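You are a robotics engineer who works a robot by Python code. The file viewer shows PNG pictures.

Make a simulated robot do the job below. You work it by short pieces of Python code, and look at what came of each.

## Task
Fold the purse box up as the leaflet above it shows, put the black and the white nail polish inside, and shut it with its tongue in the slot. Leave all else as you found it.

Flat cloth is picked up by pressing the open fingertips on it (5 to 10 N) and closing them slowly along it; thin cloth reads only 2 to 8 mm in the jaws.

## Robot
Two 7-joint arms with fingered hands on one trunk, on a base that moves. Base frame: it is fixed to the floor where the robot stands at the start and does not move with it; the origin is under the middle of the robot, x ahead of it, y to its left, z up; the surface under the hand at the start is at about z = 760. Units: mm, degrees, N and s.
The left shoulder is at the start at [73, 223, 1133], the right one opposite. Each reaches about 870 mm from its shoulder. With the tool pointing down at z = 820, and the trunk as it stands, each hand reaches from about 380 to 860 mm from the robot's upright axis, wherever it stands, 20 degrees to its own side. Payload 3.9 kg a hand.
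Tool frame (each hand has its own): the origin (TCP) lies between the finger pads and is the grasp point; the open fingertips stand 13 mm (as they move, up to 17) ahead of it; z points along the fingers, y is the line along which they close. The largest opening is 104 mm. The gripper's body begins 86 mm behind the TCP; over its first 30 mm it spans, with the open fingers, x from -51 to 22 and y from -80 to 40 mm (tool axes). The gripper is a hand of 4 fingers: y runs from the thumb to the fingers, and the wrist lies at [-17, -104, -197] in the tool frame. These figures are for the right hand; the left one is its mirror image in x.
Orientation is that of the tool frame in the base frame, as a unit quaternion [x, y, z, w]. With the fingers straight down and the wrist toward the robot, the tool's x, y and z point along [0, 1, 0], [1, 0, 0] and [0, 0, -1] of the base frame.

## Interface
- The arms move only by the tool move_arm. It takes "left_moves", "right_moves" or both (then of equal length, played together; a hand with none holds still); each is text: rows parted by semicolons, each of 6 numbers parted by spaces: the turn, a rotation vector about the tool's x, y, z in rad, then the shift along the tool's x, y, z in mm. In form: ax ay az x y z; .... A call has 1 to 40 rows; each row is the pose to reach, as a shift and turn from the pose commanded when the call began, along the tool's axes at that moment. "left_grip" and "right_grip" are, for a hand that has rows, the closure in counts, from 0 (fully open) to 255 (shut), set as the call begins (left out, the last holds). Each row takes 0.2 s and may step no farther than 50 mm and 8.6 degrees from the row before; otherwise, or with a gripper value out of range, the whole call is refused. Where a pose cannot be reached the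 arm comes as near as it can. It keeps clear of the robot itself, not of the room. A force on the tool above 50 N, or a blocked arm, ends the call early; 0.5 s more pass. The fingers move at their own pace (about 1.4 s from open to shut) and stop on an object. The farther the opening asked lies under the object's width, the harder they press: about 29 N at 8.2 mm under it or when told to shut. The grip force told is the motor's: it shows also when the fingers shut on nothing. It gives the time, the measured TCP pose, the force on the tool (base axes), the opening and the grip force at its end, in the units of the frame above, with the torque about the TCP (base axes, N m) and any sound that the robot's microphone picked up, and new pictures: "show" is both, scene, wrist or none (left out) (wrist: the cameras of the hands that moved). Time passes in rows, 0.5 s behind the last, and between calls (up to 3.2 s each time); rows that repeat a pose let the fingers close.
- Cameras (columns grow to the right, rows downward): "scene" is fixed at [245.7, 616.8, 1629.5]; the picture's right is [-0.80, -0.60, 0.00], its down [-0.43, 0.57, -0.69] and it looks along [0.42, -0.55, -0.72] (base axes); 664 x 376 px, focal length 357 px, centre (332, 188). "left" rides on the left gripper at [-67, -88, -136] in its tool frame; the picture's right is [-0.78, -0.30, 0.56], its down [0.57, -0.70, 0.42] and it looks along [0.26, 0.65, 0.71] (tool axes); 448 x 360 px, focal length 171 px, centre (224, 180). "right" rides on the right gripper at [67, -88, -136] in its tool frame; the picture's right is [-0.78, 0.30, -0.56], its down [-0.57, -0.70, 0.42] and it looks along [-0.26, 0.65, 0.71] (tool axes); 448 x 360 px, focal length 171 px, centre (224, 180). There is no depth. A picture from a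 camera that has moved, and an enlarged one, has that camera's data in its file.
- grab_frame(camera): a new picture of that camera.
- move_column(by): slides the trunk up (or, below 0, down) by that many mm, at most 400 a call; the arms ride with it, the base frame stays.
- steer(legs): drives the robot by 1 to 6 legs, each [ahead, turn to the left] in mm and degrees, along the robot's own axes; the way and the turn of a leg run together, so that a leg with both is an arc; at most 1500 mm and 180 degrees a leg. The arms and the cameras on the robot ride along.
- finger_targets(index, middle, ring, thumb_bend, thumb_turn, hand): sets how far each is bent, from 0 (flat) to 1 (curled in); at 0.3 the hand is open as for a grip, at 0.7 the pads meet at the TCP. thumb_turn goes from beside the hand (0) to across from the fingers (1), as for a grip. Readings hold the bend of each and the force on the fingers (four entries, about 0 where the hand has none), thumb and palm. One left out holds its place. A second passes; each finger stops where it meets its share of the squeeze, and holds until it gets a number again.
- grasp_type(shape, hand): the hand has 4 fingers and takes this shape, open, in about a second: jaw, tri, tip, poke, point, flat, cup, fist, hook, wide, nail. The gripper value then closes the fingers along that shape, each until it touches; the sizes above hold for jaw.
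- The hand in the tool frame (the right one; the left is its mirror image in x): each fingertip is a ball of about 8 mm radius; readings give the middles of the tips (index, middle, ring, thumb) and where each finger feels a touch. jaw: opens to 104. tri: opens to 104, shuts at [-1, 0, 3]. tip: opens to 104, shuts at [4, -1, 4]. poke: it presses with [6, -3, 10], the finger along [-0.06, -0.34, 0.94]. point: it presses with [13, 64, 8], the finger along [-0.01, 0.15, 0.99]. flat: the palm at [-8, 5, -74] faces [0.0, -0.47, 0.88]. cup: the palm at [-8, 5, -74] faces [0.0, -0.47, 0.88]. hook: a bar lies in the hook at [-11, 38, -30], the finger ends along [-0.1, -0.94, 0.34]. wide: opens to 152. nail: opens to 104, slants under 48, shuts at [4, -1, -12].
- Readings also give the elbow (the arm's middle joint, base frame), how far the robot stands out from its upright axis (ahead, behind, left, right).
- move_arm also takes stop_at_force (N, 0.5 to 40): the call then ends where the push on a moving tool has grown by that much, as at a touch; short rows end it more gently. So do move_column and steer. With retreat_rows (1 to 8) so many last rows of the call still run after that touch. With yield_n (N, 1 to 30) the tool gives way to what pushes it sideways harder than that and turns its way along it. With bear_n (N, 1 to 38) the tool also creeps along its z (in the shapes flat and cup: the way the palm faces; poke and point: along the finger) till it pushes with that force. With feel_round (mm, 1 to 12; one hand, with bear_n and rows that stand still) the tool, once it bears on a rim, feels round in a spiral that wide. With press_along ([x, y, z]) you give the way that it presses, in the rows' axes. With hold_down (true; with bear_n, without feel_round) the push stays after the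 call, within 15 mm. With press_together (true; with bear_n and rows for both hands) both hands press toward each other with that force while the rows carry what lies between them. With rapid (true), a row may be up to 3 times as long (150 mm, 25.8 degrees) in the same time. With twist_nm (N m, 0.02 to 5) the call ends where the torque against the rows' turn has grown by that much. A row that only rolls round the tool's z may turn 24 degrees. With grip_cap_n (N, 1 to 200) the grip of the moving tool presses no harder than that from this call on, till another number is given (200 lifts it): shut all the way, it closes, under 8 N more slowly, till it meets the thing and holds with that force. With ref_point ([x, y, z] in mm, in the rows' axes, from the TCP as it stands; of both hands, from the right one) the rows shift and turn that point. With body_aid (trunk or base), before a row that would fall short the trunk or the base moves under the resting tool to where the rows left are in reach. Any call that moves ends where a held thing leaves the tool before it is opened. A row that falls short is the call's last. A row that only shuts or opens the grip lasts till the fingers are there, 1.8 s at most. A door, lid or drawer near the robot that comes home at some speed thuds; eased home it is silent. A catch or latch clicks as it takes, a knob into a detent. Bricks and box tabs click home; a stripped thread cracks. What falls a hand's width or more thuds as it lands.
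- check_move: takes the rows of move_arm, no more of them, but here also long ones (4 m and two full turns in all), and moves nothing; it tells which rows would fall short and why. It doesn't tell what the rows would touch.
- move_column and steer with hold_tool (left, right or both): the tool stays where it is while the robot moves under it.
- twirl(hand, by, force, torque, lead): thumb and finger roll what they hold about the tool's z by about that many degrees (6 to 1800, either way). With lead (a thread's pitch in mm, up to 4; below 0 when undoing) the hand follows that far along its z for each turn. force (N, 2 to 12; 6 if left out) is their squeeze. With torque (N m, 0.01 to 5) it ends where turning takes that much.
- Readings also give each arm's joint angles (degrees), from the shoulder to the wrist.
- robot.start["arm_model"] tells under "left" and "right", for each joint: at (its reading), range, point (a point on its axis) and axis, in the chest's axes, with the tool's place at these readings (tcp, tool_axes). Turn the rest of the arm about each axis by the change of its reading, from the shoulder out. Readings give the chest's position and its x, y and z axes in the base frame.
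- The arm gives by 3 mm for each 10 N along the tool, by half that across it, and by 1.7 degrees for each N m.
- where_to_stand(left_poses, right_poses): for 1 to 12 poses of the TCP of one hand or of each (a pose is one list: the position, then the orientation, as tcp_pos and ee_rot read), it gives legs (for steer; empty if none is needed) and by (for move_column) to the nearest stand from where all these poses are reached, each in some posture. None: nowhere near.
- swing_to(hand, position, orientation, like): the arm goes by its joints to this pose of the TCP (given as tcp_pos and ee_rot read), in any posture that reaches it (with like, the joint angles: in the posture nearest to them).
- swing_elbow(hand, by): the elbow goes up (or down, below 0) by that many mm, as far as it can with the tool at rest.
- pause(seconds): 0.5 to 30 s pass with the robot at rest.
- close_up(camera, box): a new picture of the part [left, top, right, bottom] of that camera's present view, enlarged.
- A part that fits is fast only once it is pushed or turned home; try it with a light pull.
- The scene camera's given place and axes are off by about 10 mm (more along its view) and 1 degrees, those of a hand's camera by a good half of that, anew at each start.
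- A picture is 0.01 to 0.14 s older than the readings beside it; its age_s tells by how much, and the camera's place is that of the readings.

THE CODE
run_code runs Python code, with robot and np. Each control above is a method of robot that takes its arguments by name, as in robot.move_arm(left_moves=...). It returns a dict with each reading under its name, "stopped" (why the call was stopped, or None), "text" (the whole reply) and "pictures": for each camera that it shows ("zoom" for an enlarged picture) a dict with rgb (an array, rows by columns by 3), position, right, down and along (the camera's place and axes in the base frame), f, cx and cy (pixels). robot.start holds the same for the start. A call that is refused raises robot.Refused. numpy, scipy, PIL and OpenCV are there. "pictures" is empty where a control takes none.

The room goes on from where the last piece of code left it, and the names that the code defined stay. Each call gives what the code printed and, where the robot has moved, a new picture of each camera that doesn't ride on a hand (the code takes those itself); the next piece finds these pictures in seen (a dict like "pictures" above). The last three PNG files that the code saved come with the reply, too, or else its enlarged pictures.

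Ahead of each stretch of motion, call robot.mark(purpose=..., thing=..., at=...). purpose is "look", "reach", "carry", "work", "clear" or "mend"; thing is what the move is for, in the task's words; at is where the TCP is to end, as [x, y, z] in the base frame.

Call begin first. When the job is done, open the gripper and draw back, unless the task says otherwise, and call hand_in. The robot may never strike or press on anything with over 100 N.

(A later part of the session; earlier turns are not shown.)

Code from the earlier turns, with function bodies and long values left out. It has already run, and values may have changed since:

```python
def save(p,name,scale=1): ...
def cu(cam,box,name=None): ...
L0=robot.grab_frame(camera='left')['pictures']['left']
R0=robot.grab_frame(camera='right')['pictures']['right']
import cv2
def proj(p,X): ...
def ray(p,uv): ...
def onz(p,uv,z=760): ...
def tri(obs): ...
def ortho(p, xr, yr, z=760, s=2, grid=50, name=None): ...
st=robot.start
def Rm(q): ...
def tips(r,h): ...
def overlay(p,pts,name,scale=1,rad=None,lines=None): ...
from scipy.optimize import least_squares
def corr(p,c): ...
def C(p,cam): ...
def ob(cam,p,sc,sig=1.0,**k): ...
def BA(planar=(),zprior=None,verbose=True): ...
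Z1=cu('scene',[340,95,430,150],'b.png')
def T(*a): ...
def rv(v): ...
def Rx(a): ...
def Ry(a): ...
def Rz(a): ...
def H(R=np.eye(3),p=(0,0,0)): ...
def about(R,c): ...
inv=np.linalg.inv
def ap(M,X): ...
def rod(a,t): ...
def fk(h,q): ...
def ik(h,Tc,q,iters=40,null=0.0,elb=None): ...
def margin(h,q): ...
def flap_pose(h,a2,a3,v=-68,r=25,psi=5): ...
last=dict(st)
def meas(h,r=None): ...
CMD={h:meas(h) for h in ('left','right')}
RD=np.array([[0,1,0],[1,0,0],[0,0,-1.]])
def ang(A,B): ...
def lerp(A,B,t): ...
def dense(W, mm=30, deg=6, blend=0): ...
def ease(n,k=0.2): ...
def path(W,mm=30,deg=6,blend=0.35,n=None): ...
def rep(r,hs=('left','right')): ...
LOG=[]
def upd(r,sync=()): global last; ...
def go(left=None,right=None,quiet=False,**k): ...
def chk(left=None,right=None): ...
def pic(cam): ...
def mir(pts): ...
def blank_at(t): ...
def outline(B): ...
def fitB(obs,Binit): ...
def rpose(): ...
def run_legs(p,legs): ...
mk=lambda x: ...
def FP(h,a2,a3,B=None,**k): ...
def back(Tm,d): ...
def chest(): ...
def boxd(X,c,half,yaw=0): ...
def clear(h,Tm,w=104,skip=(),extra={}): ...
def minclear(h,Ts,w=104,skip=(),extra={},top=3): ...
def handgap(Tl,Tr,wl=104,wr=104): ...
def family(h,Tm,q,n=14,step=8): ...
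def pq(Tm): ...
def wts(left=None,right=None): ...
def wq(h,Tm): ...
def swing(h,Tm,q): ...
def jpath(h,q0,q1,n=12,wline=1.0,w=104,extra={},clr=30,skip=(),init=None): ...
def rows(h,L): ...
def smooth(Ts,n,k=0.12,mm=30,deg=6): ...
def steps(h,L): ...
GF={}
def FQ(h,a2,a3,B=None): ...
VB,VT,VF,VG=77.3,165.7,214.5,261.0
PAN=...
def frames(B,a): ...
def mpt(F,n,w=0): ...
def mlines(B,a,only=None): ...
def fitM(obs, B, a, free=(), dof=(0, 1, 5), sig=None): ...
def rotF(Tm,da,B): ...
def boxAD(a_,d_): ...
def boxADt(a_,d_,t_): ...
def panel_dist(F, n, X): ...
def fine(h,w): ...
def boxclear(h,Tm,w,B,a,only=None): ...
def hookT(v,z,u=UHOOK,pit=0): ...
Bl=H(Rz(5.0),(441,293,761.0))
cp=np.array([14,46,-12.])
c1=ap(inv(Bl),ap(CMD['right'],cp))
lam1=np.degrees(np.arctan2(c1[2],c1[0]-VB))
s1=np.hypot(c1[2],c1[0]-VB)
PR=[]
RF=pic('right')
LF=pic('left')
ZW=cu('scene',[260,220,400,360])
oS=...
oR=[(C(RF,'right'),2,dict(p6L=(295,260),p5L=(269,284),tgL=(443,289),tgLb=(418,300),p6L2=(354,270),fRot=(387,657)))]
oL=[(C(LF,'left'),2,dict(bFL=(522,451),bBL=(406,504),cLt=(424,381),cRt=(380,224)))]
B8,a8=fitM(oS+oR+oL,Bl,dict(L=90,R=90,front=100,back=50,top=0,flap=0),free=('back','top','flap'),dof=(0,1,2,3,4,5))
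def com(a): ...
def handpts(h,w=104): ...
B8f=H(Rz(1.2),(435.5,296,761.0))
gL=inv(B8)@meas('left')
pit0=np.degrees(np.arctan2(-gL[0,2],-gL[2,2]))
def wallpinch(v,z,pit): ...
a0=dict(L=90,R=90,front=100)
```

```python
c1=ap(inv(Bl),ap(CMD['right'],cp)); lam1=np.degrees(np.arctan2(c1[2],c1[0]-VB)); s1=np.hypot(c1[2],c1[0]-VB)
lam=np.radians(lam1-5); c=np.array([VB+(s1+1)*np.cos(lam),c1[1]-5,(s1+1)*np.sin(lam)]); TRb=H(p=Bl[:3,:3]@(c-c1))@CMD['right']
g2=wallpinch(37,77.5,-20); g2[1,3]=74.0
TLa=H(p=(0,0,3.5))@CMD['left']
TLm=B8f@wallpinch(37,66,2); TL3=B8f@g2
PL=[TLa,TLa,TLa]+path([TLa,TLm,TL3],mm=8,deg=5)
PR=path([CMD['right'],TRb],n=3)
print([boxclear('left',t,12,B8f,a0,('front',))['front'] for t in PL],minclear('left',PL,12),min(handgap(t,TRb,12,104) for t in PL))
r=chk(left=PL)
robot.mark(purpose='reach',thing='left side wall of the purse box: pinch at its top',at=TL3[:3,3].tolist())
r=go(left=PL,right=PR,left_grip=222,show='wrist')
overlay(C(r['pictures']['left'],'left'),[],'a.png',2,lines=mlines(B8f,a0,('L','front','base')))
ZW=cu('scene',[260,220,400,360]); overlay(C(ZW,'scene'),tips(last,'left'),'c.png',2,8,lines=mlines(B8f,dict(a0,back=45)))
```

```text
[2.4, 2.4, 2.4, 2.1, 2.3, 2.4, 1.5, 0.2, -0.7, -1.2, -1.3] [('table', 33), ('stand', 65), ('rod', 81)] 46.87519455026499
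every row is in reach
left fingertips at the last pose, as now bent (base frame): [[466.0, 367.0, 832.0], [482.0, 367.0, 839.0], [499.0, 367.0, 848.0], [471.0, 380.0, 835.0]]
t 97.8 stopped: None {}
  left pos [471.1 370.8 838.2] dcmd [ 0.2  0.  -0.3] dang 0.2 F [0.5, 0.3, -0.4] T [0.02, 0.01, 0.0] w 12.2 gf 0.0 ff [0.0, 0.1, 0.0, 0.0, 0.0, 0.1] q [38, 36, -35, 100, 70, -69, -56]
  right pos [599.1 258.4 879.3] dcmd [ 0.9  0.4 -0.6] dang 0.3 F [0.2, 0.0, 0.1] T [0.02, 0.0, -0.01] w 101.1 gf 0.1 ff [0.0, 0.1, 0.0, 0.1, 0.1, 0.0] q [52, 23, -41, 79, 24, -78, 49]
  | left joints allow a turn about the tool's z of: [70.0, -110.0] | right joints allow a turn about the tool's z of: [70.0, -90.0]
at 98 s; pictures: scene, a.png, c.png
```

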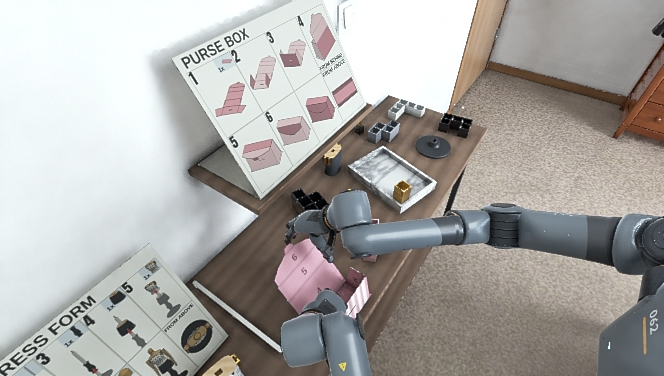

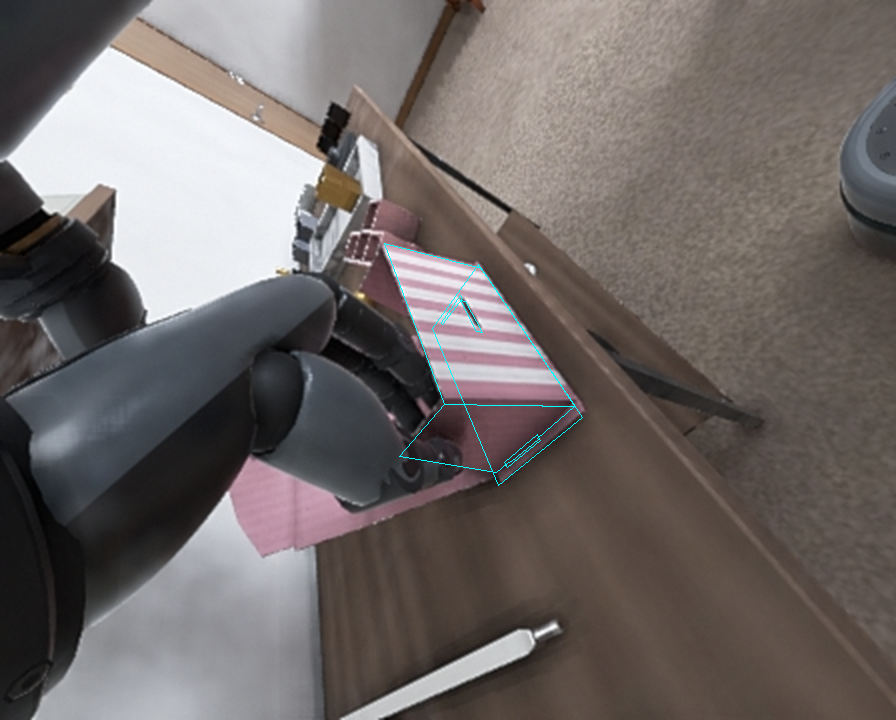

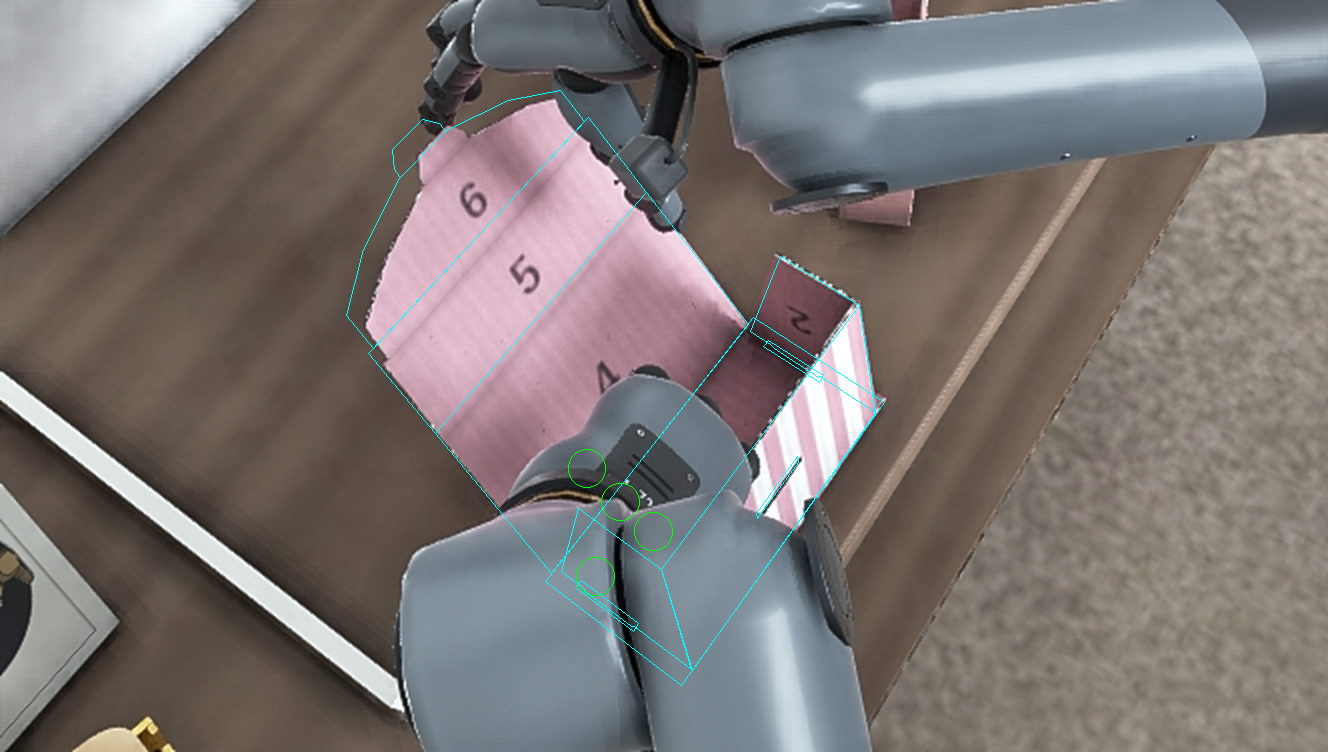

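```python
robot.mark(purpose='work',thing='back (4) of the purse box: fold up fully',at=ap(B8f,(-5,-50,160)).tolist())
TL4=H(p=(0,0,-2.5))@TL3
r=go(left=[TL3,TL3,TL3,TL4,TL4],left_grip=255,grip_cap_n=22)
print(last.get('left_touch'))
cp=np.array([14,45,-15.]); c1=ap(inv(B8f),ap(CMD['right'],cp)); lam1=np.degrees(np.arctan2(c1[2],c1[0]-VB)); s1=np.hypot(c1[2],c1[0]-VB); print(c1,lam1,s1)
def arcR(c1,lamA,lamB,sA,sB,uB,n):
    o=[]
    for e in ease(n):
        lam=np.radians(lamA+(lamB-lamA)*e); s=sA+(sB-sA)*e
        c=np.array([VB+s*np.cos(lam),c1[1]+(uB-c1[1])*min(1,e*5),s*np.sin(lam)]); o.append(H(p=B8f[:3,:3]@(c-c1))@CMD['right'])
    return o
PR=[]
for e in ease(18):
    lam=np.radians(lam1+(102-lam1)*e); s=np.interp(e,[0,0.12,1],[s1,178,173])
    c=np.array([VB+s*np.cos(lam),c1[1]+(-37-c1[1])*min(1,e*8),s*np.sin(lam)]); PR.append(H(p=B8f[:3,:3]@(c-c1))@CMD['right'])
print([round(handgap(TL4,t,0,104)) for t in PR])
r=chk(right=PR)
```

```text
t 99.1 stopped: None {}
  left pos [470.7 370.6 835.6] dcmd [-0.2 -0.2 -0.4] dang 0.3 F [0.5, 0.3, 2.1] T [-0.08, 0.01, 0.01] w 0.0 gf 22.1 ff [12.7, 6.0, 0.0, 0.0, 19.2, 0.1] q [38, 36, -35, 100, 70, -68, -56]
  | left joints allow a turn about the tool's z of: [70.0, -110.0]
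[[-7.0, 1.8, 4.2], [11.0, 1.1, 3.1], None, [0.5, -0.2, 1.4]]
[205.6 -24.1 133.9] 46.216623384761135 185.4841335213363
[54, 56, 58, 63, 65, 68, 71, 74, 78, 79, 80, 77, 71, 65, 62, 60, 59, 59]
every row is in reach
right fingertips at the last pose, as now bent (base frame): [[491.0, 259.0, 913.0], [495.0, 236.0, 911.0], [496.0, 212.0, 914.0], [374.0, 235.0, 914.0]]
at 99 s; pictures: scene
```

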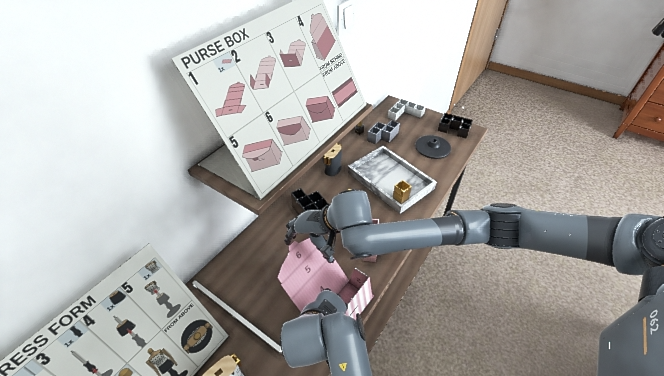

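```python
TL5=H(p=(0,0,-1.5))@TL4
r=go(left=[TL5],right=PR+PR[-1:]*2,show='wrist')
for h in GF: print(last.get(h+'_touch'),last[h+'_mean force'])
a=dict(a0,back=93,top=10,flap=8)
overlay(C(r['pictures']['left'],'left'),[],'a.png',2,lines=mlines(B8f,a)); overlay(C(r['pictures']['right'],'right'),[],'b.png',2,lines=mlines(B8f,a))
ZW=cu('scene',[260,220,400,360]); overlay(C(ZW,'scene'),[],'c.png',2,8,lines=mlines(B8f,a))
```

```text
t 103.6 stopped: None {}
  left pos [469.9 368.5 836.3] dcmd [-1.  -2.3  1.8] dang 0.4 F [-0.2, -0.8, 5.4] T [0.02, -0.08, -0.07] w 0.0 gf 21.9 ff [12.8, 7.7, 1.0, 0.0, 19.7, 0.1] q [38, 36, -35, 100, 70, -68, -56]
  right pos [433.2 239.8 915.7] dcmd [-0.9 -1.8  0.5] dang 0.2 F [0.9, -0.1, 0.3] T [0.02, 0.01, -0.03] w 101.7 gf 0.1 ff [1.1, 0.0, 0.0, 0.1, 0.0, 0.0] q [36, 32, -41, 120, 20, -100, 60]
  | left joints allow a turn about the tool's z of: [110.0, -110.0] | right joints allow a turn about the tool's z of: [90.0, -240.0]
[[-6.7, 1.3, 4.0], [12.3, 2.3, 3.0], [40.6, 28.4, -33.4], [-0.2, -1.1, 2.0]] [-0.98, -0.26, 5.42]
[[14.2, 47.1, -16.1], None, None, None] [1.75, -0.48, 0.7]
at 104 s; pictures: scene, a.png, b.png, c.png
```

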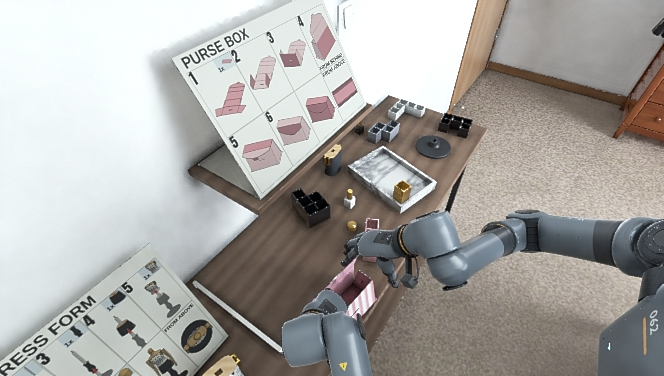

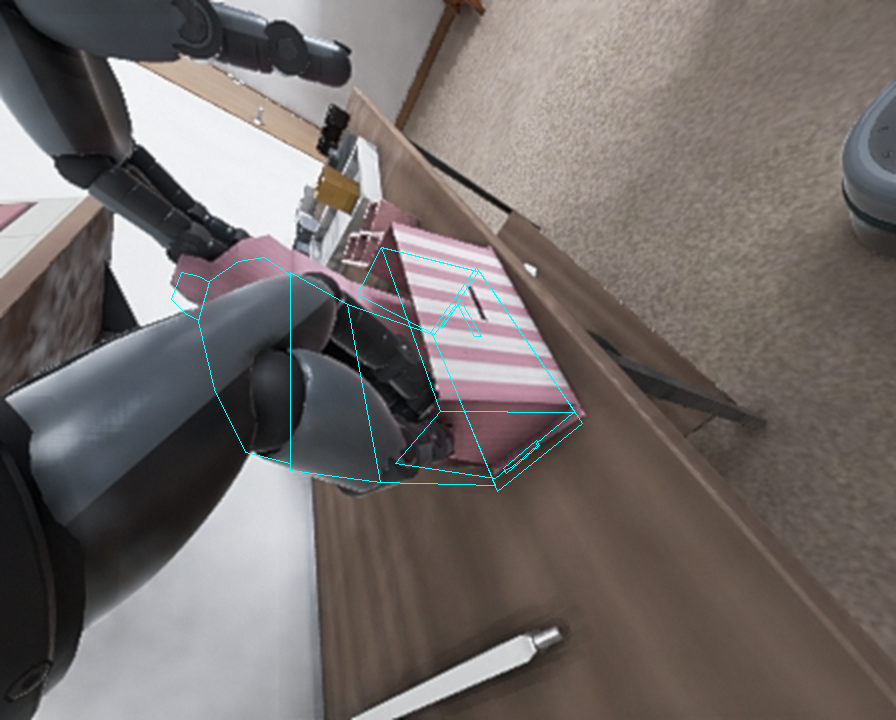

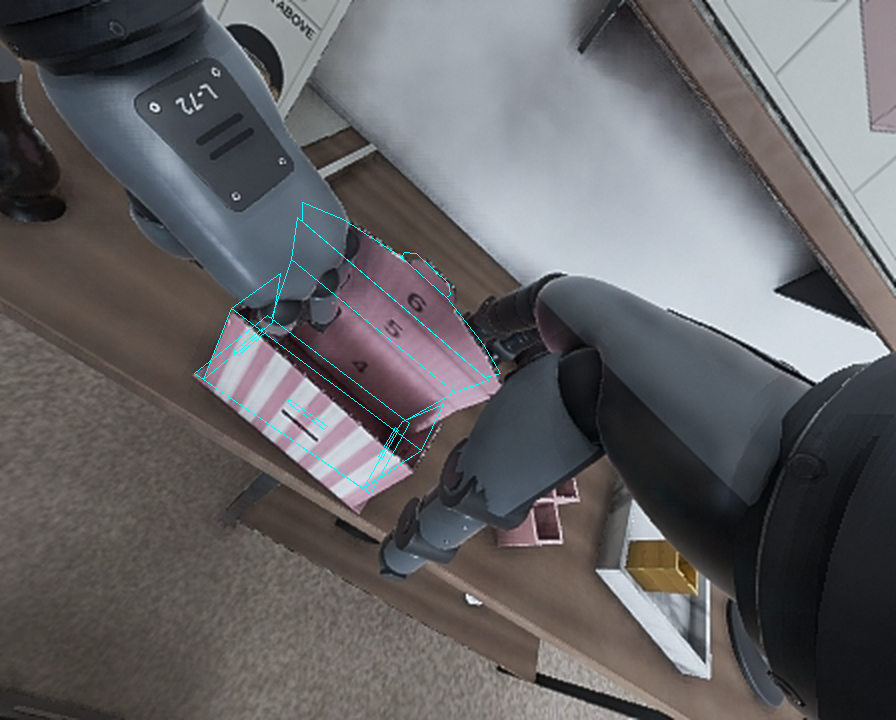

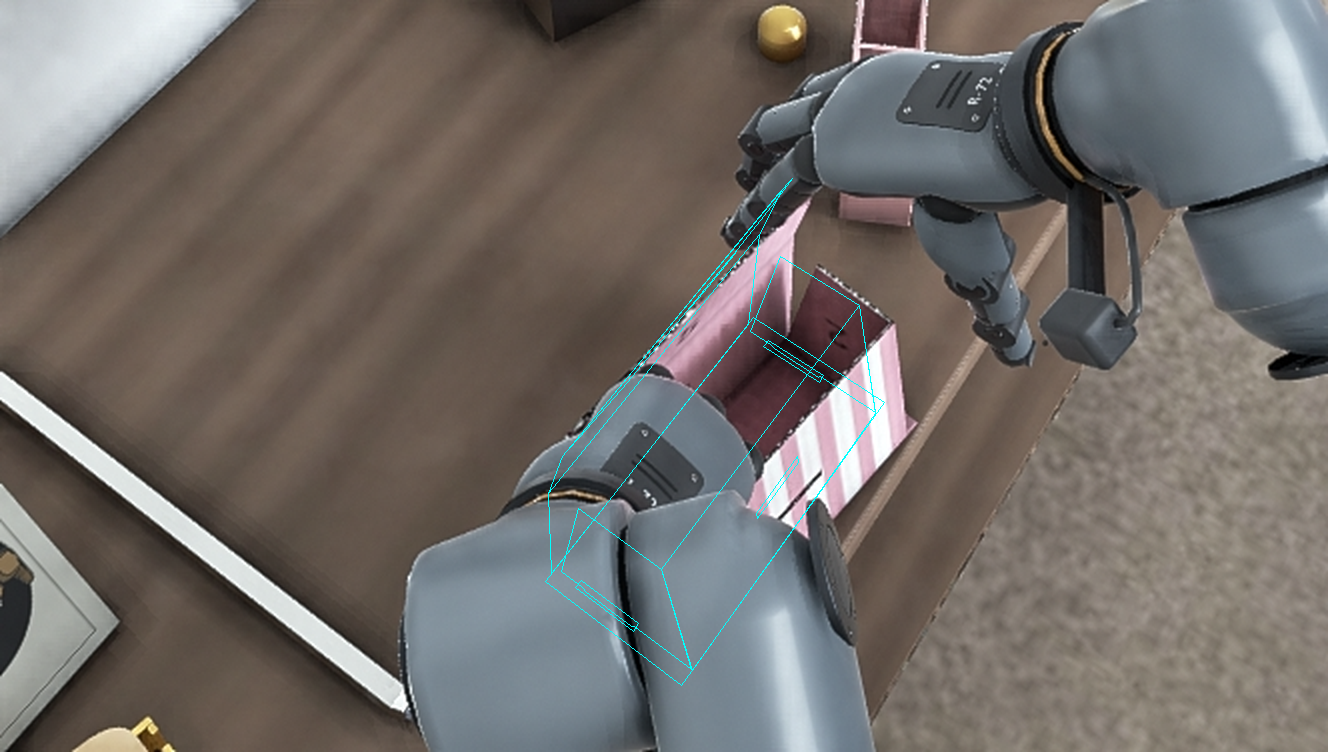

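```python
RF=pic('right'); LF=pic('left')
oS=[(C(ZW,'scene'),2,dict(cRt=(893,324),fRot=(820,264),bFR=(918,423)))]
oR=[(C(RF,'right'),2,dict(cLt=(232,314),cRt=(413,471),bFL=(195,376),bFR=(360,513)))]
oL=[(C(LF,'left'),2,dict(bFL=(585,413),cLt=(442,402),cRt=(393,223),bFR=(490,246),p6R=(269,236),p6R2=(240,240),tgR=(180,257)))]
ZY=cu('right',[165,110,260,250]); save(ZY,'a.png',2)
B9,a9=fitM(oS+oR+oL,B8f,dict(a0,back=90,top=10,flap=8),free=('back','top'),dof=(0,1,2,3,4,5))
overlay(C(ZY,'right'),[],'b.png',2,lines=mlines(B9,a9));overlay(C(ZW,'scene'),[],'c.png',2,lines=mlines(B9,a9))
```

```text
pose [424.6 294.6 761.8] rpy [-0.3  0.5 -4.4] {'L': 90.0, 'R': 90.0, 'front': 100.0, 'back': 92.6, 'top': 7.8, 'flap': 8.0} res [ 1.  -0.9 -0.1  0.9  0.4 -0.8 -0.1  0.2  0.2  1.8 -1.4  1.2 -0.5  1.9 -0.5  2.8 -0.2  0.3 -1.4  1.2 -1.2  1.8 -0.4 -0.7  0.4  0.7  0.1  0. ]
at 104 s; pictures: a.png, b.png, c.png
```

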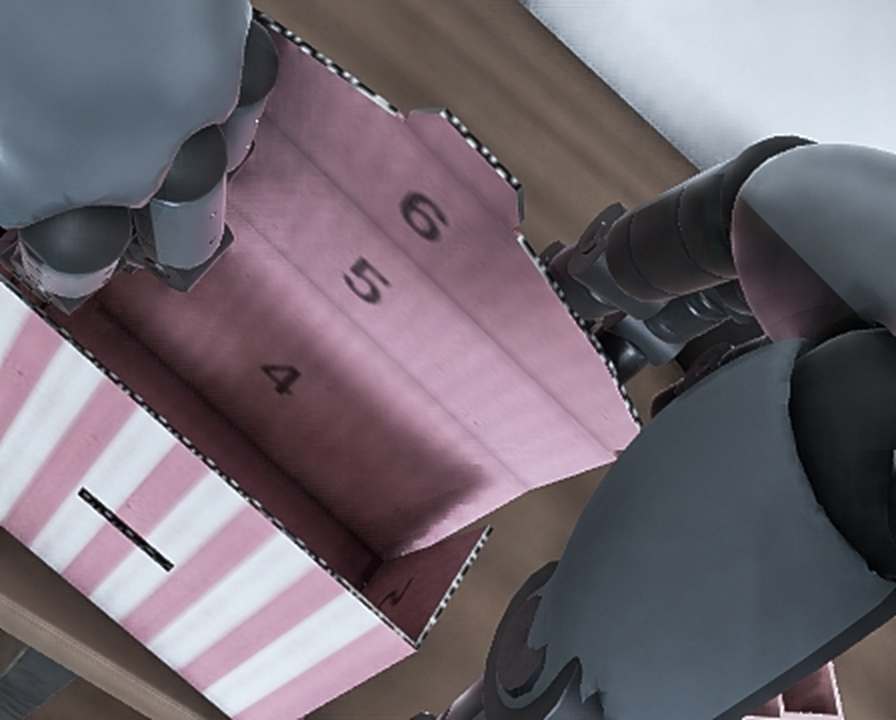

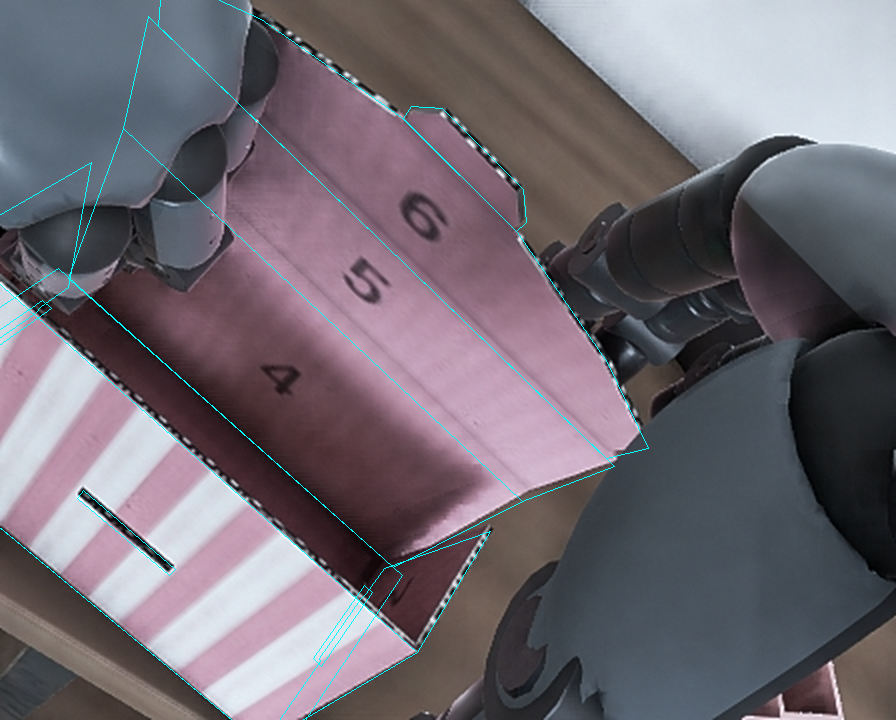

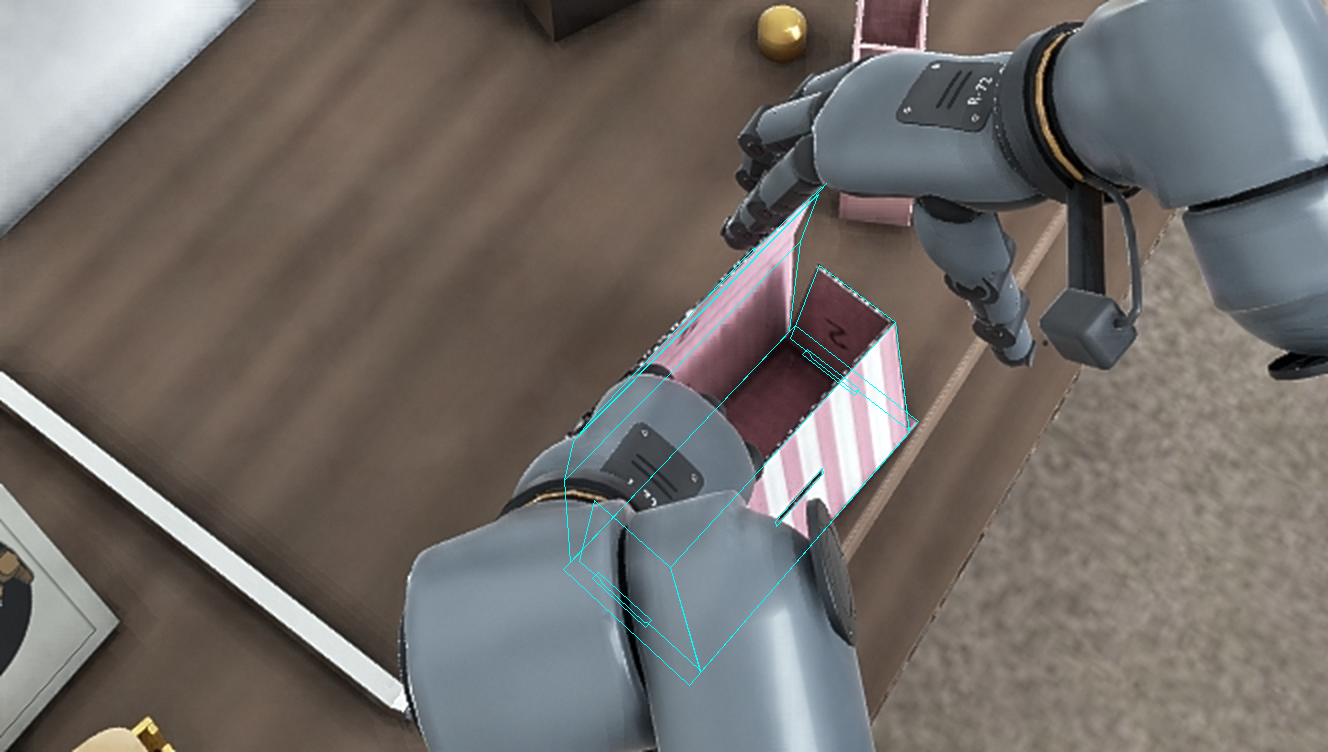

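```python
z1=C(Z1,'scene'); print('black base',[onz(z1,u,760.1) for u in [(159,276),(189,259),(127,258)]],'wall',[onz(z1,u,760.1) for u in [(250,97),(300,50),(355,2)]])
print('bed post',onz(C(LF,'left'),(0,0),0)*0,onz(C(LOGL,'left'),(657/2,195/2),0) if 'LOGL' in globals() else None)
def tool(p,yaw=0,pit=0,roll=0):
    # z down, y along +X at yaw 0; pit>0: z leans forward (about tool x); roll: about tool y
    return H(Rz(yaw)@Ry(-pit)@RD@Ry(roll),p)
def sandwich(B,gam=35,sig=0,v=39,u=58,z=38,yaw=0):
    zt=np.array([0,-np.cos(np.radians(gam)),-np.sin(np.radians(gam))]); yt=np.array([1.,0,0]); R=np.array([np.cross(yt,zt),yt,zt]).T
    return B@H(Rz(yaw)@Ry(sig)@R,(v,u,z))
def best(h,Cst,Tm,seeds=([30,25,-35,90,40,-75,0],[50,30,-40,70,85,-85,-50],[10,20,-20,100,0,-60,30],[0,40,-40,100,30,30,-40],[40,10,-10,80,-40,-70,100])):
    o=(-99,None)
    for s in seeds:
        q,e,_=ik(h,inv(Cst)@Tm,s,iters=30,null=0.3)
        if e<1:
            m=margin(h,q); m[3]=min(m[3],q[3]-25); 
            if m.min()>o[0]: o=(m.min(),q)
    return o
def keyposes(B):
    return [('right',tool((850,-333,815),-70,0,-15),0),('left',tool((663,-4,815),-45,15),0),
     ('right',B@tool((48,-20,54),90,0,-15),1),('left',B@tool((48,20,54),-90,0,0),1),
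     ('right',B@tool((163,0,162),0,10),1),('right',B@tool((163,0,162),0,75),1),('left',sandwich(B),1),('right',B@tool((0,0,160),0,25),1),('right',B@tool((-50,0,30),0,35),1)]
for th,bc in ((10,(455,283)),(22,(462,275))):
  Bc=H(Rz(th),(bc[0],bc[1],761)); KP=keyposes(Bc)
  print(th,minclear('left',[sandwich(Bc)],70))
  for sx,sy in ((40,-40),(70,0),(70,60)):
    for hd in (10,25,35):
        Cst=H(Rz(hd),(sx,sy,1133)); print((sx,sy,hd),[int(best(h,Cst,Tm)[0]) for h,Tm,k in KP])
```

```text
black base [array([ 845.5, -324.7,  760.1]), array([ 840.7, -348.2,  760.1]), array([ 869.9, -327.4,  760.1])] wall [array([ 903.2, -507.9,  760.1]), array([ 906.8, -571.5,  760.1]), array([ 908.5, -641.1,  760.1])]
bed post [-0.  0. -0.] None
10 [('table', 1), ('stand', 23), ('rod', 37)]
(40, -40, 10) [-99, 51, 37, 49, 16, 4, 42, 8, 6]
(40, -40, 25) [-99, 38, 43, 38, 23, 22, 48, 13, 13]
(40, -40, 35) [6, 21, 34, 33, 19, 30, 56, 14, 17]
(70, 0, 10) [-99, 47, 43, 43, 23, 13, 28, 8, 11]
(70, 0, 25) [9, 36, 32, 38, 17, 26, 36, 11, 16]
(70, 0, 35) [18, 23, 24, 37, 17, 33, 44, 13, 19]
(70, 60, 10) [-99, 44, 34, 25, 22, 23, 20, 12, 20]
(70, 60, 25) [2, 27, 21, 38, 17, 34, 29, 15, 25]
(70, 60, 35) [17, 13, 14, 49, 16, 40, 37, 16, 27]
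22 [('table', 1), ('rod', 42), ('stand', 51)]
(40, -40, 10) [-99, 51, 38, 39, 16, 8, 28, 16, 17]
(40, -40, 25) [-99, 38, 46, 50, 33, 26, 37, 21, 24]
(40, -40, 35) [6, 21, 36, 50, 26, 36, 45, 21, 28]
(70, 0, 10) [-99, 47, 47, 26, 24, 17, 19, 17, 22]
(70, 0, 25) [9, 36, 34, 38, 25, 31, 27, 20, 28]
(70, 0, 35) [18, 23, 25, 48, 22, 39, 34, 22, 31]
(70, 60, 10) [-99, 44, 38, 21, 31, 28, 13, 21, 32]
(70, 60, 25) [2, 27, 24, 33, 23, 40, 22, 21, 34]
(70, 60, 35) [17, 13, 16, 43, 20, 46, 29, 16, 30]
at 104 s; pictures: none, as the robot has not moved
```

```python
def robotH(p=None):
    p=rpose() if p is None else p; return H(Rz(p[2]),(p[0],p[1],0))
c1=ap(inv(B9),ap(CMD['right'],cp)); lam1=np.degrees(np.arctan2(c1[2],c1[0]-VB)); s1=np.hypot(c1[2],c1[0]-VB); print(c1,lam1,s1)
def atc(lam,s,u): return H(p=B9[:3,:3]@(np.array([VB+s*np.cos(np.radians(lam)),u,s*np.sin(np.radians(lam))])-c1))@CMD['right']
TRt=robotH()@tool((490,-290,945),-45,15)
W=[CMD['right'],atc(90,s1+1,c1[1]),atc(76,s1+3,c1[1]),atc(64,s1+8,c1[1]-6),H(p=(0,-75,35))@atc(64,s1+8,c1[1]-6),TRt]
PR=path(W,mm=24,deg=6,blend=0.4); n=len(PR)
BN=H(Rz(23),(467,275,761.0))
TLb=H(p=(0,0,-0.5))@BN@inv(B8f)@TL3
k0=9; PL=[CMD['left']]*k0+path([CMD['left'],H(p=(0,0,2.5))@CMD['left'],TLb],n=n-k0,blend=0.5)
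print(n,minclear('right',PR),minclear('left',PL,0),min(handgap(a,b,0,104) for a,b in zip(PL,PR)),[np.round(t[:3,3]).tolist() for t in PR[6:14]])
r=chk(left=PL,right=PR)
if r['text'].startswith('every'):
    robot.mark(purpose='carry',thing='purse box: away from the table edge',at=TLb[:3,3].tolist())
    r=go(left=PL,right=PR,show='wrist')
    a=dict(a0,back=60,top=0,flap=5)
    overlay(C(r['pictures']['left'],'left'),[],'a.png',2,lines=mlines(BN,a)); save(r['pictures']['right'],'b.png',2)
    ZW=cu('scene',[250,220,400,360]); overlay(C(ZW,'scene'),[],'c.png',2,8,lines=mlines(BN,a))
```

```text
[ 54.  -31.4 168.7] 97.85328151660289 170.33252801296686
19 [('shelf', 88), ('pink', 109), ('leaflet', 111)] [('table', 60), ('stand', 92), ('rod', 95)] 59.87848948642693 [[534.0, 204.0, 917.0], [535.0, 183.0, 927.0], [529.0, 161.0, 934.0], [518.0, 141.0, 939.0], [504.0, 123.0, 941.0], [488.0, 105.0, 942.0], [472.0, 88.0, 943.0], [456.0, 71.0, 943.0]]
every row is in reach
left fingertips at the last pose, as now bent (base frame): [[469.0, 351.0, 831.0], [485.0, 356.0, 838.0], [499.0, 367.0, 848.0], [470.0, 364.0, 836.0]]
right fingertips at the last pose, as now bent (base frame): [[460.0, -10.0, 959.0], [446.0, -28.0, 957.0], [430.0, -46.0, 960.0], [359.0, 51.0, 929.0]]
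t 107.9 stopped: None {}
  left pos [473.  357.1 838.4] dcmd [ 0.9 -0.5  0.4] dang 0.3 F [0.4, -0.3, -0.1] T [0.03, 0.0, 0.02] w 0.0 gf 22.5 ff [12.9, 6.1, 0.0, 0.0, 19.1, 0.0] q [34, 33, -38, 106, 47, -66, -28]
  right pos [406.6  16.8 946.7] dcmd [ 1.5 -0.6  1.7] dang 0.3 F [0.2, 0.2, 0.5] T [-0.02, 0.0, -0.02] w 103.0 gf 0.1 ff [0.0, 0.0, 0.0, 0.1, 0.1, 0.0] q [15, 48, -27, 136, -2, -115, 79]
  | left joints allow a turn about the tool's z of: [180.0, -100.0] | right joints allow a turn about the tool's z of: [0.0, -290.0]
at 108 s; pictures: scene, a.png, b.png, c.png
```

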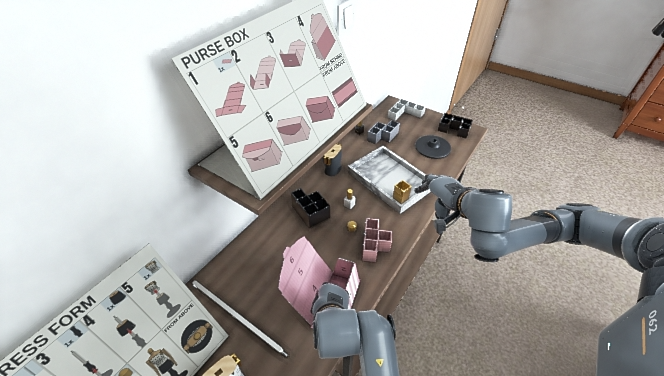

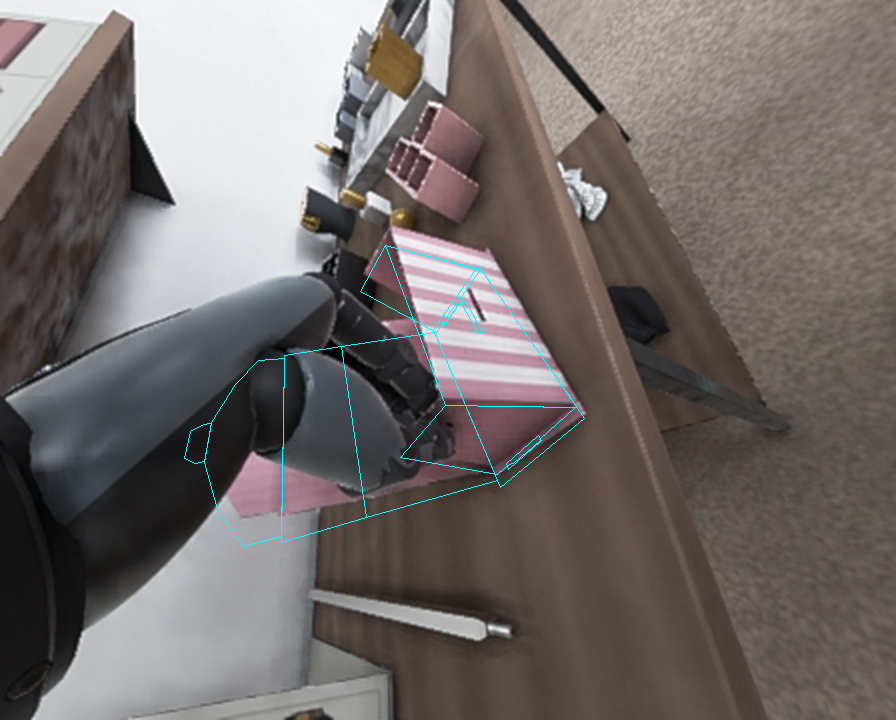

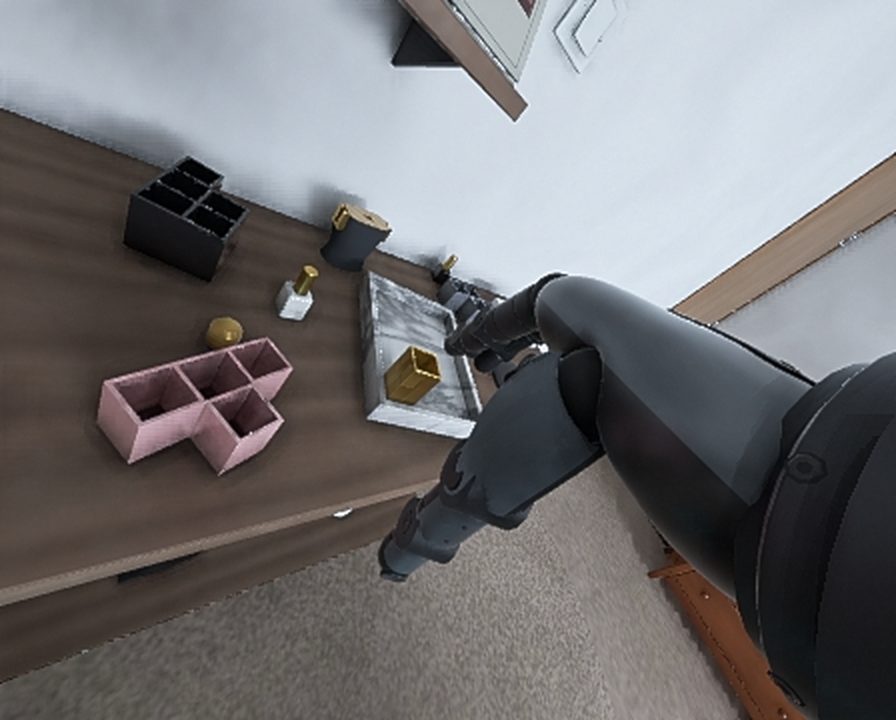

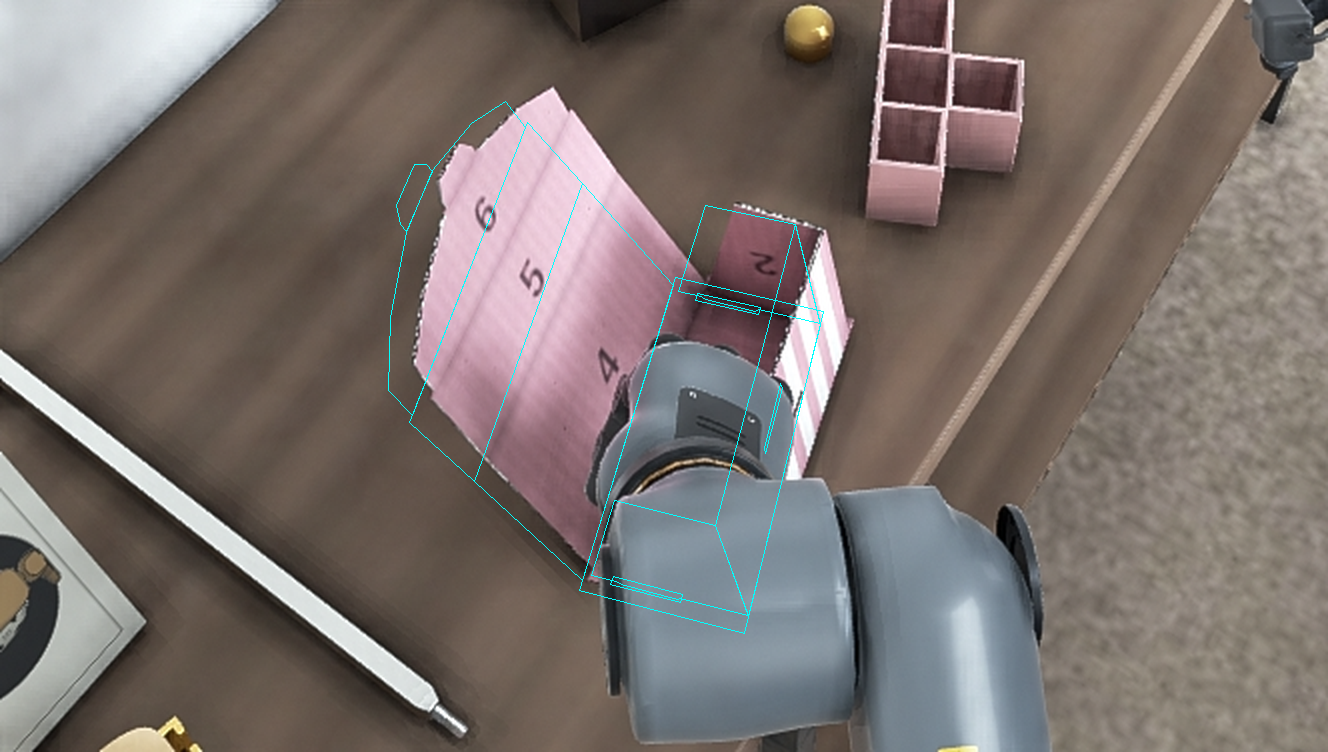

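```python
TLt=robotH()@tool((500,40,945),-70,10)
T0=CMD['left']; W=[T0,back(T0,45),TLt]
PL=[T0]+path(W,mm=28,deg=6)
r=chk(left=PL)
robot.mark(purpose='clear',thing='purse box',at=TLt[:3,3].tolist())
r=go(left=PL,left_grip=150,show='wrist')
LF=pic('left'); save(LF,'a.png',2)
ZW=cu('scene',[255,225,385,345]); save(ZW,'c.png',2)
```

```text
every row is in reach
left fingertips at the last pose, as now bent (base frame): [[368.0, 337.0, 941.0], [385.0, 345.0, 943.0], [398.0, 359.0, 946.0], [369.0, 351.0, 941.0]]
t 111.2 stopped: None {}
  left pos [370.7 346.1 945.3] dcmd [-1.2  0.2  0.3] dang 0.2 F [-0.6, -0.1, -0.2] T [0.01, -0.01, -0.03] w 43.4 gf 0.1 ff [0.0, 0.0, 0.1, 0.0, 0.0, 0.0] q [29, 36, -21, 126, 68, -80, -11]
  | left joints allow a turn about the tool's z of: [180.0, -90.0]
at 111 s; pictures: scene, a.png, c.png
```

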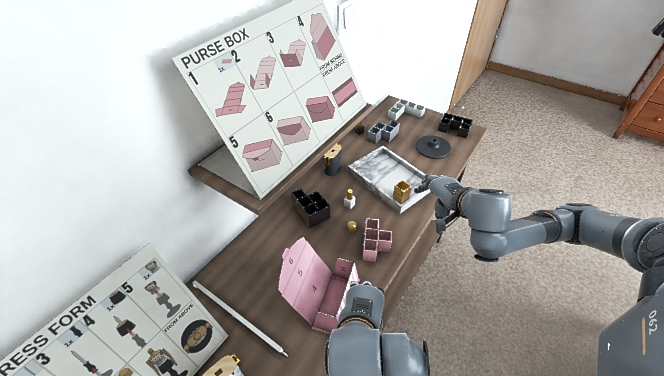

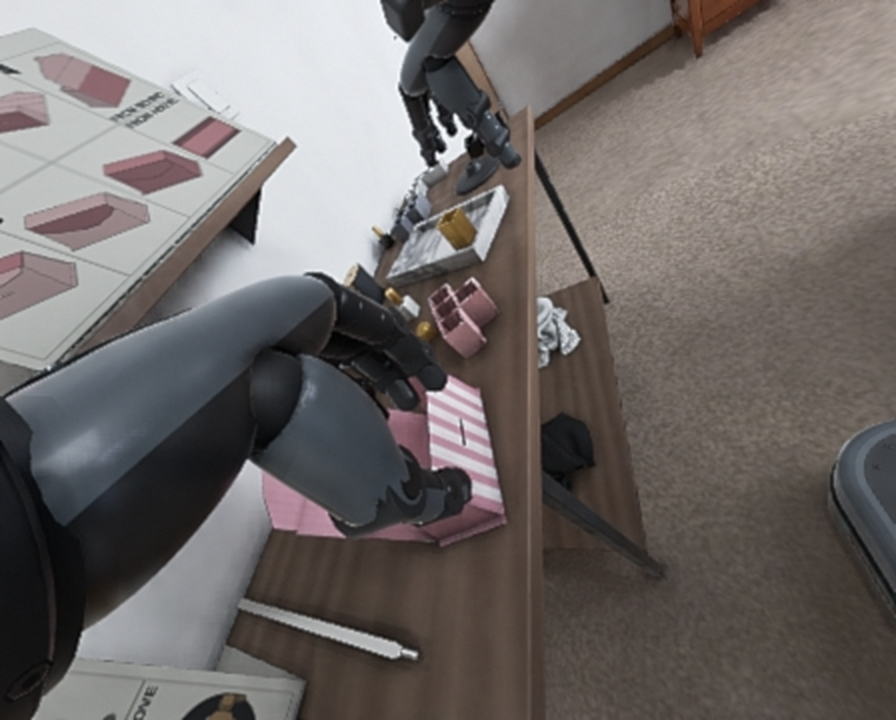

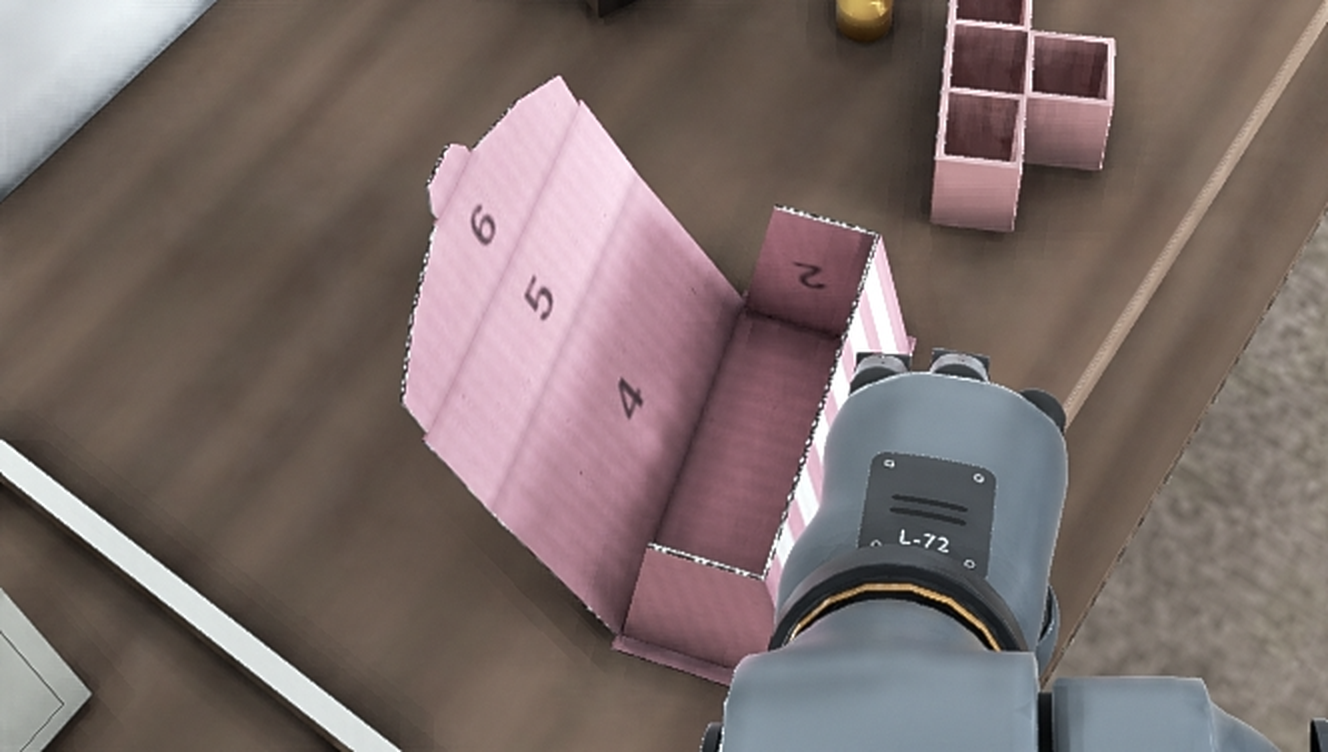

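```python
oS=[(C(ZW,'scene'),2,dict(cRt=(877,235),fRot=(777,207),bFR=(916,338),cLt=(764,578),fLot=(650,546),bBL=(612,647),p6L=(402,403),p5L=(424,439),p6R=(559,75),p5R=(582,101),tgR=(448,144),tgL=(428,184),bBR=(745,291)))]
oL=[(C(LF,'left'),2,dict(bFL=(507,523),bBL=(441,545),bFR=(478,390),p6L=(274,530)))]
B10,a10=fitM(oS+oL,BN,dict(a0,back=62,top=0,flap=5),free=('back','top','flap'),dof=(0,1,5))
def campic(h,rr):
    M=meas(h,rr); s=-1 if h=='left' else 1; p0={'left':L0,'right':R0}[h]; M0=meas(h,st); D=M@inv(M0)
    return dict(position=ap(D,p0['position']),right=D[:3,:3]@p0['right'],down=D[:3,:3]@p0['down'],along=D[:3,:3]@p0['along'],f=p0['f'],cx=224,cy=180)
rr=[x for x in LOG if abs(x['time_s']-95.2)<0.05][0]
print('bed post',onz(C(campic('left',rr),'left'),(660/2,197/2),0),'other',onz(C(campic('right',[x for x in LOG if abs(x['time_s']-79.8)<0.05][0]),'right'),(345/2,247/2),0))
print(last['stands out'],ap(inv(robotH()),last['right_elbow']),ap(inv(robotH()),last['left_elbow']))
goal=np.array([62,0,29.0])
mk=lambda x:[[40,x[0]],[x[1],0],[60,goal[2]-rpose()[2]-x[0]]]
s=least_squares(lambda x:(run_legs(rpose(),mk(x))-goal)[:2],[-65,220]); legs=[[float(a),float(b)] for a,b in mk(s.x)]; print(legs)
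p=rpose(); R0h=robotH(); tr={h:[] for h in GF}; el=[]
for s_,a_ in legs:
    for t in np.linspace(0,1,8):
        M=robotH(run_legs(p,[[s_*t,a_*t]]))@inv(R0h)
        for h in GF: tr[h].append(M@CMD[h])
        el.append(ap(M,last['right_elbow']))
    p=run_legs(p,[[s_,a_]])
boxenv={'box':(ap(B10,(40,0,43)),(40,83,43),18),'lid':(ap(B10,(125,0,90)),(50,80,90),18)}
for h in GF: print(h,minclear(h,tr[h],extra=boxenv),tr[h][-1][:3,3])
print(np.array(el).min(0))
```

```text
pose [459.1 270.  761. ] rpy [ 0.   0.  19.5] {'L': 90.0, 'R': 90.0, 'front': 100.0, 'back': 66.0, 'top': -15.6, 'flap': 16.7} res [ 2.4 -0.7  0.9 -0.8 -0.6 -0.6  1.9  0.2  1.6 -1.2  0.1 -1.   0.5 -0.5  0.5  0.4 -0.5 -0.2 -0.3 -0.4  0.6 -0.6 -0.5  1.5 -0.2 -1.2 -1.3  2.  -1.5  3.9 -0.5
 -0.2 -0.3  0.4]
bed post [-387.1 -635.3    0. ] other [-472.3 1294.9    0. ]
[559.0, 237.0, 447.0, 499.0] [ 166.  -423.   945.7] [238.6 370.1 940.9]
[[40.0, -72.37251376636272], [228.1638149292166, 0.0], [60.0, 93.87251376636272]]
left [('lid', 2), ('shelf', 69), ('box', 77)] [479.9 277.4 945. ]
right [('shelf', 23), ('leaflet', 45), ('cup', 79)] [631.2 -16.1 945. ]
[-398.3 -454.9  945.7]
at 111 s; pictures: none, as the robot has not moved
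```

```python
goal=np.array([60,0,28.0])
mk=lambda x:[[95,x[0]],[x[1],0],[50,goal[2]-rpose()[2]-x[0]]]
s=least_squares(lambda x:(run_legs(rpose(),mk(x))-goal)[:2],[-65,200]); legs=[[float(a),float(b)] for a,b in mk(s.x)]; print(legs)
p=rpose(); R0h=robotH(); tr={h:[] for h in GF}
for s_,a_ in legs:
    for t in np.linspace(0,1,12):
        M=robotH(run_legs(p,[[s_*t,a_*t]]))@inv(R0h)
        for h in GF: tr[h].append(M@CMD[h])
    p=run_legs(p,[[s_,a_]])
for h in GF: print(h,minclear(h,tr[h]),min(min(boxclear(h,t,104,B10,dict(a0,back=62,flap=5)).values()) for t in tr[h][::2]))
robot.mark(purpose='reach',thing='black nail polish and white nail polish',at=[855,-337,815])
r=upd(robot.steer(legs=legs),('left','right')); rep(r); print(rpose())
RF=pic('right'); save(RF,'a.png',2); LF=pic('left'); save(LF,'b.png',2)
```

```text
[[95.0, -78.17191788082727], [189.67647318501685, 0.0], [50.0, 98.67191788082727]]
left [('shelf', 67), ('leaflet', 84), ('cup', 85)] 76.8
right [('shelf', 25), ('leaflet', 47), ('cup', 80)] 212.1
t 120.6 stopped: None {}
  left pos [466.8 276.8 944.8] dcmd [0. 0. 0.] dang 0.0 F [1.3, 1.1, -0.7] T [0.02, 0.05, -0.03] w 43.4 gf 0.1 ff [0.0, 0.1, 0.0, 0.1, 0.1, 0.0] q [29, 36, -21, 126, 68, -80, -11]
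  right pos [625.1 -14.  945.4] dcmd [0. 0. 0.] dang 0.0 F [-0.1, -0.2, 0.6] T [-0.04, 0.01, -0.04] w 103.0 gf 0.0 ff [0.0, 0.0, 0.0, 0.1, 0.0, 0.1] q [16, 48, -27, 136, -1, -114, 80]
[53.5 -8.9 29.9]
at 121 s; pictures: scene, a.png, b.png
```

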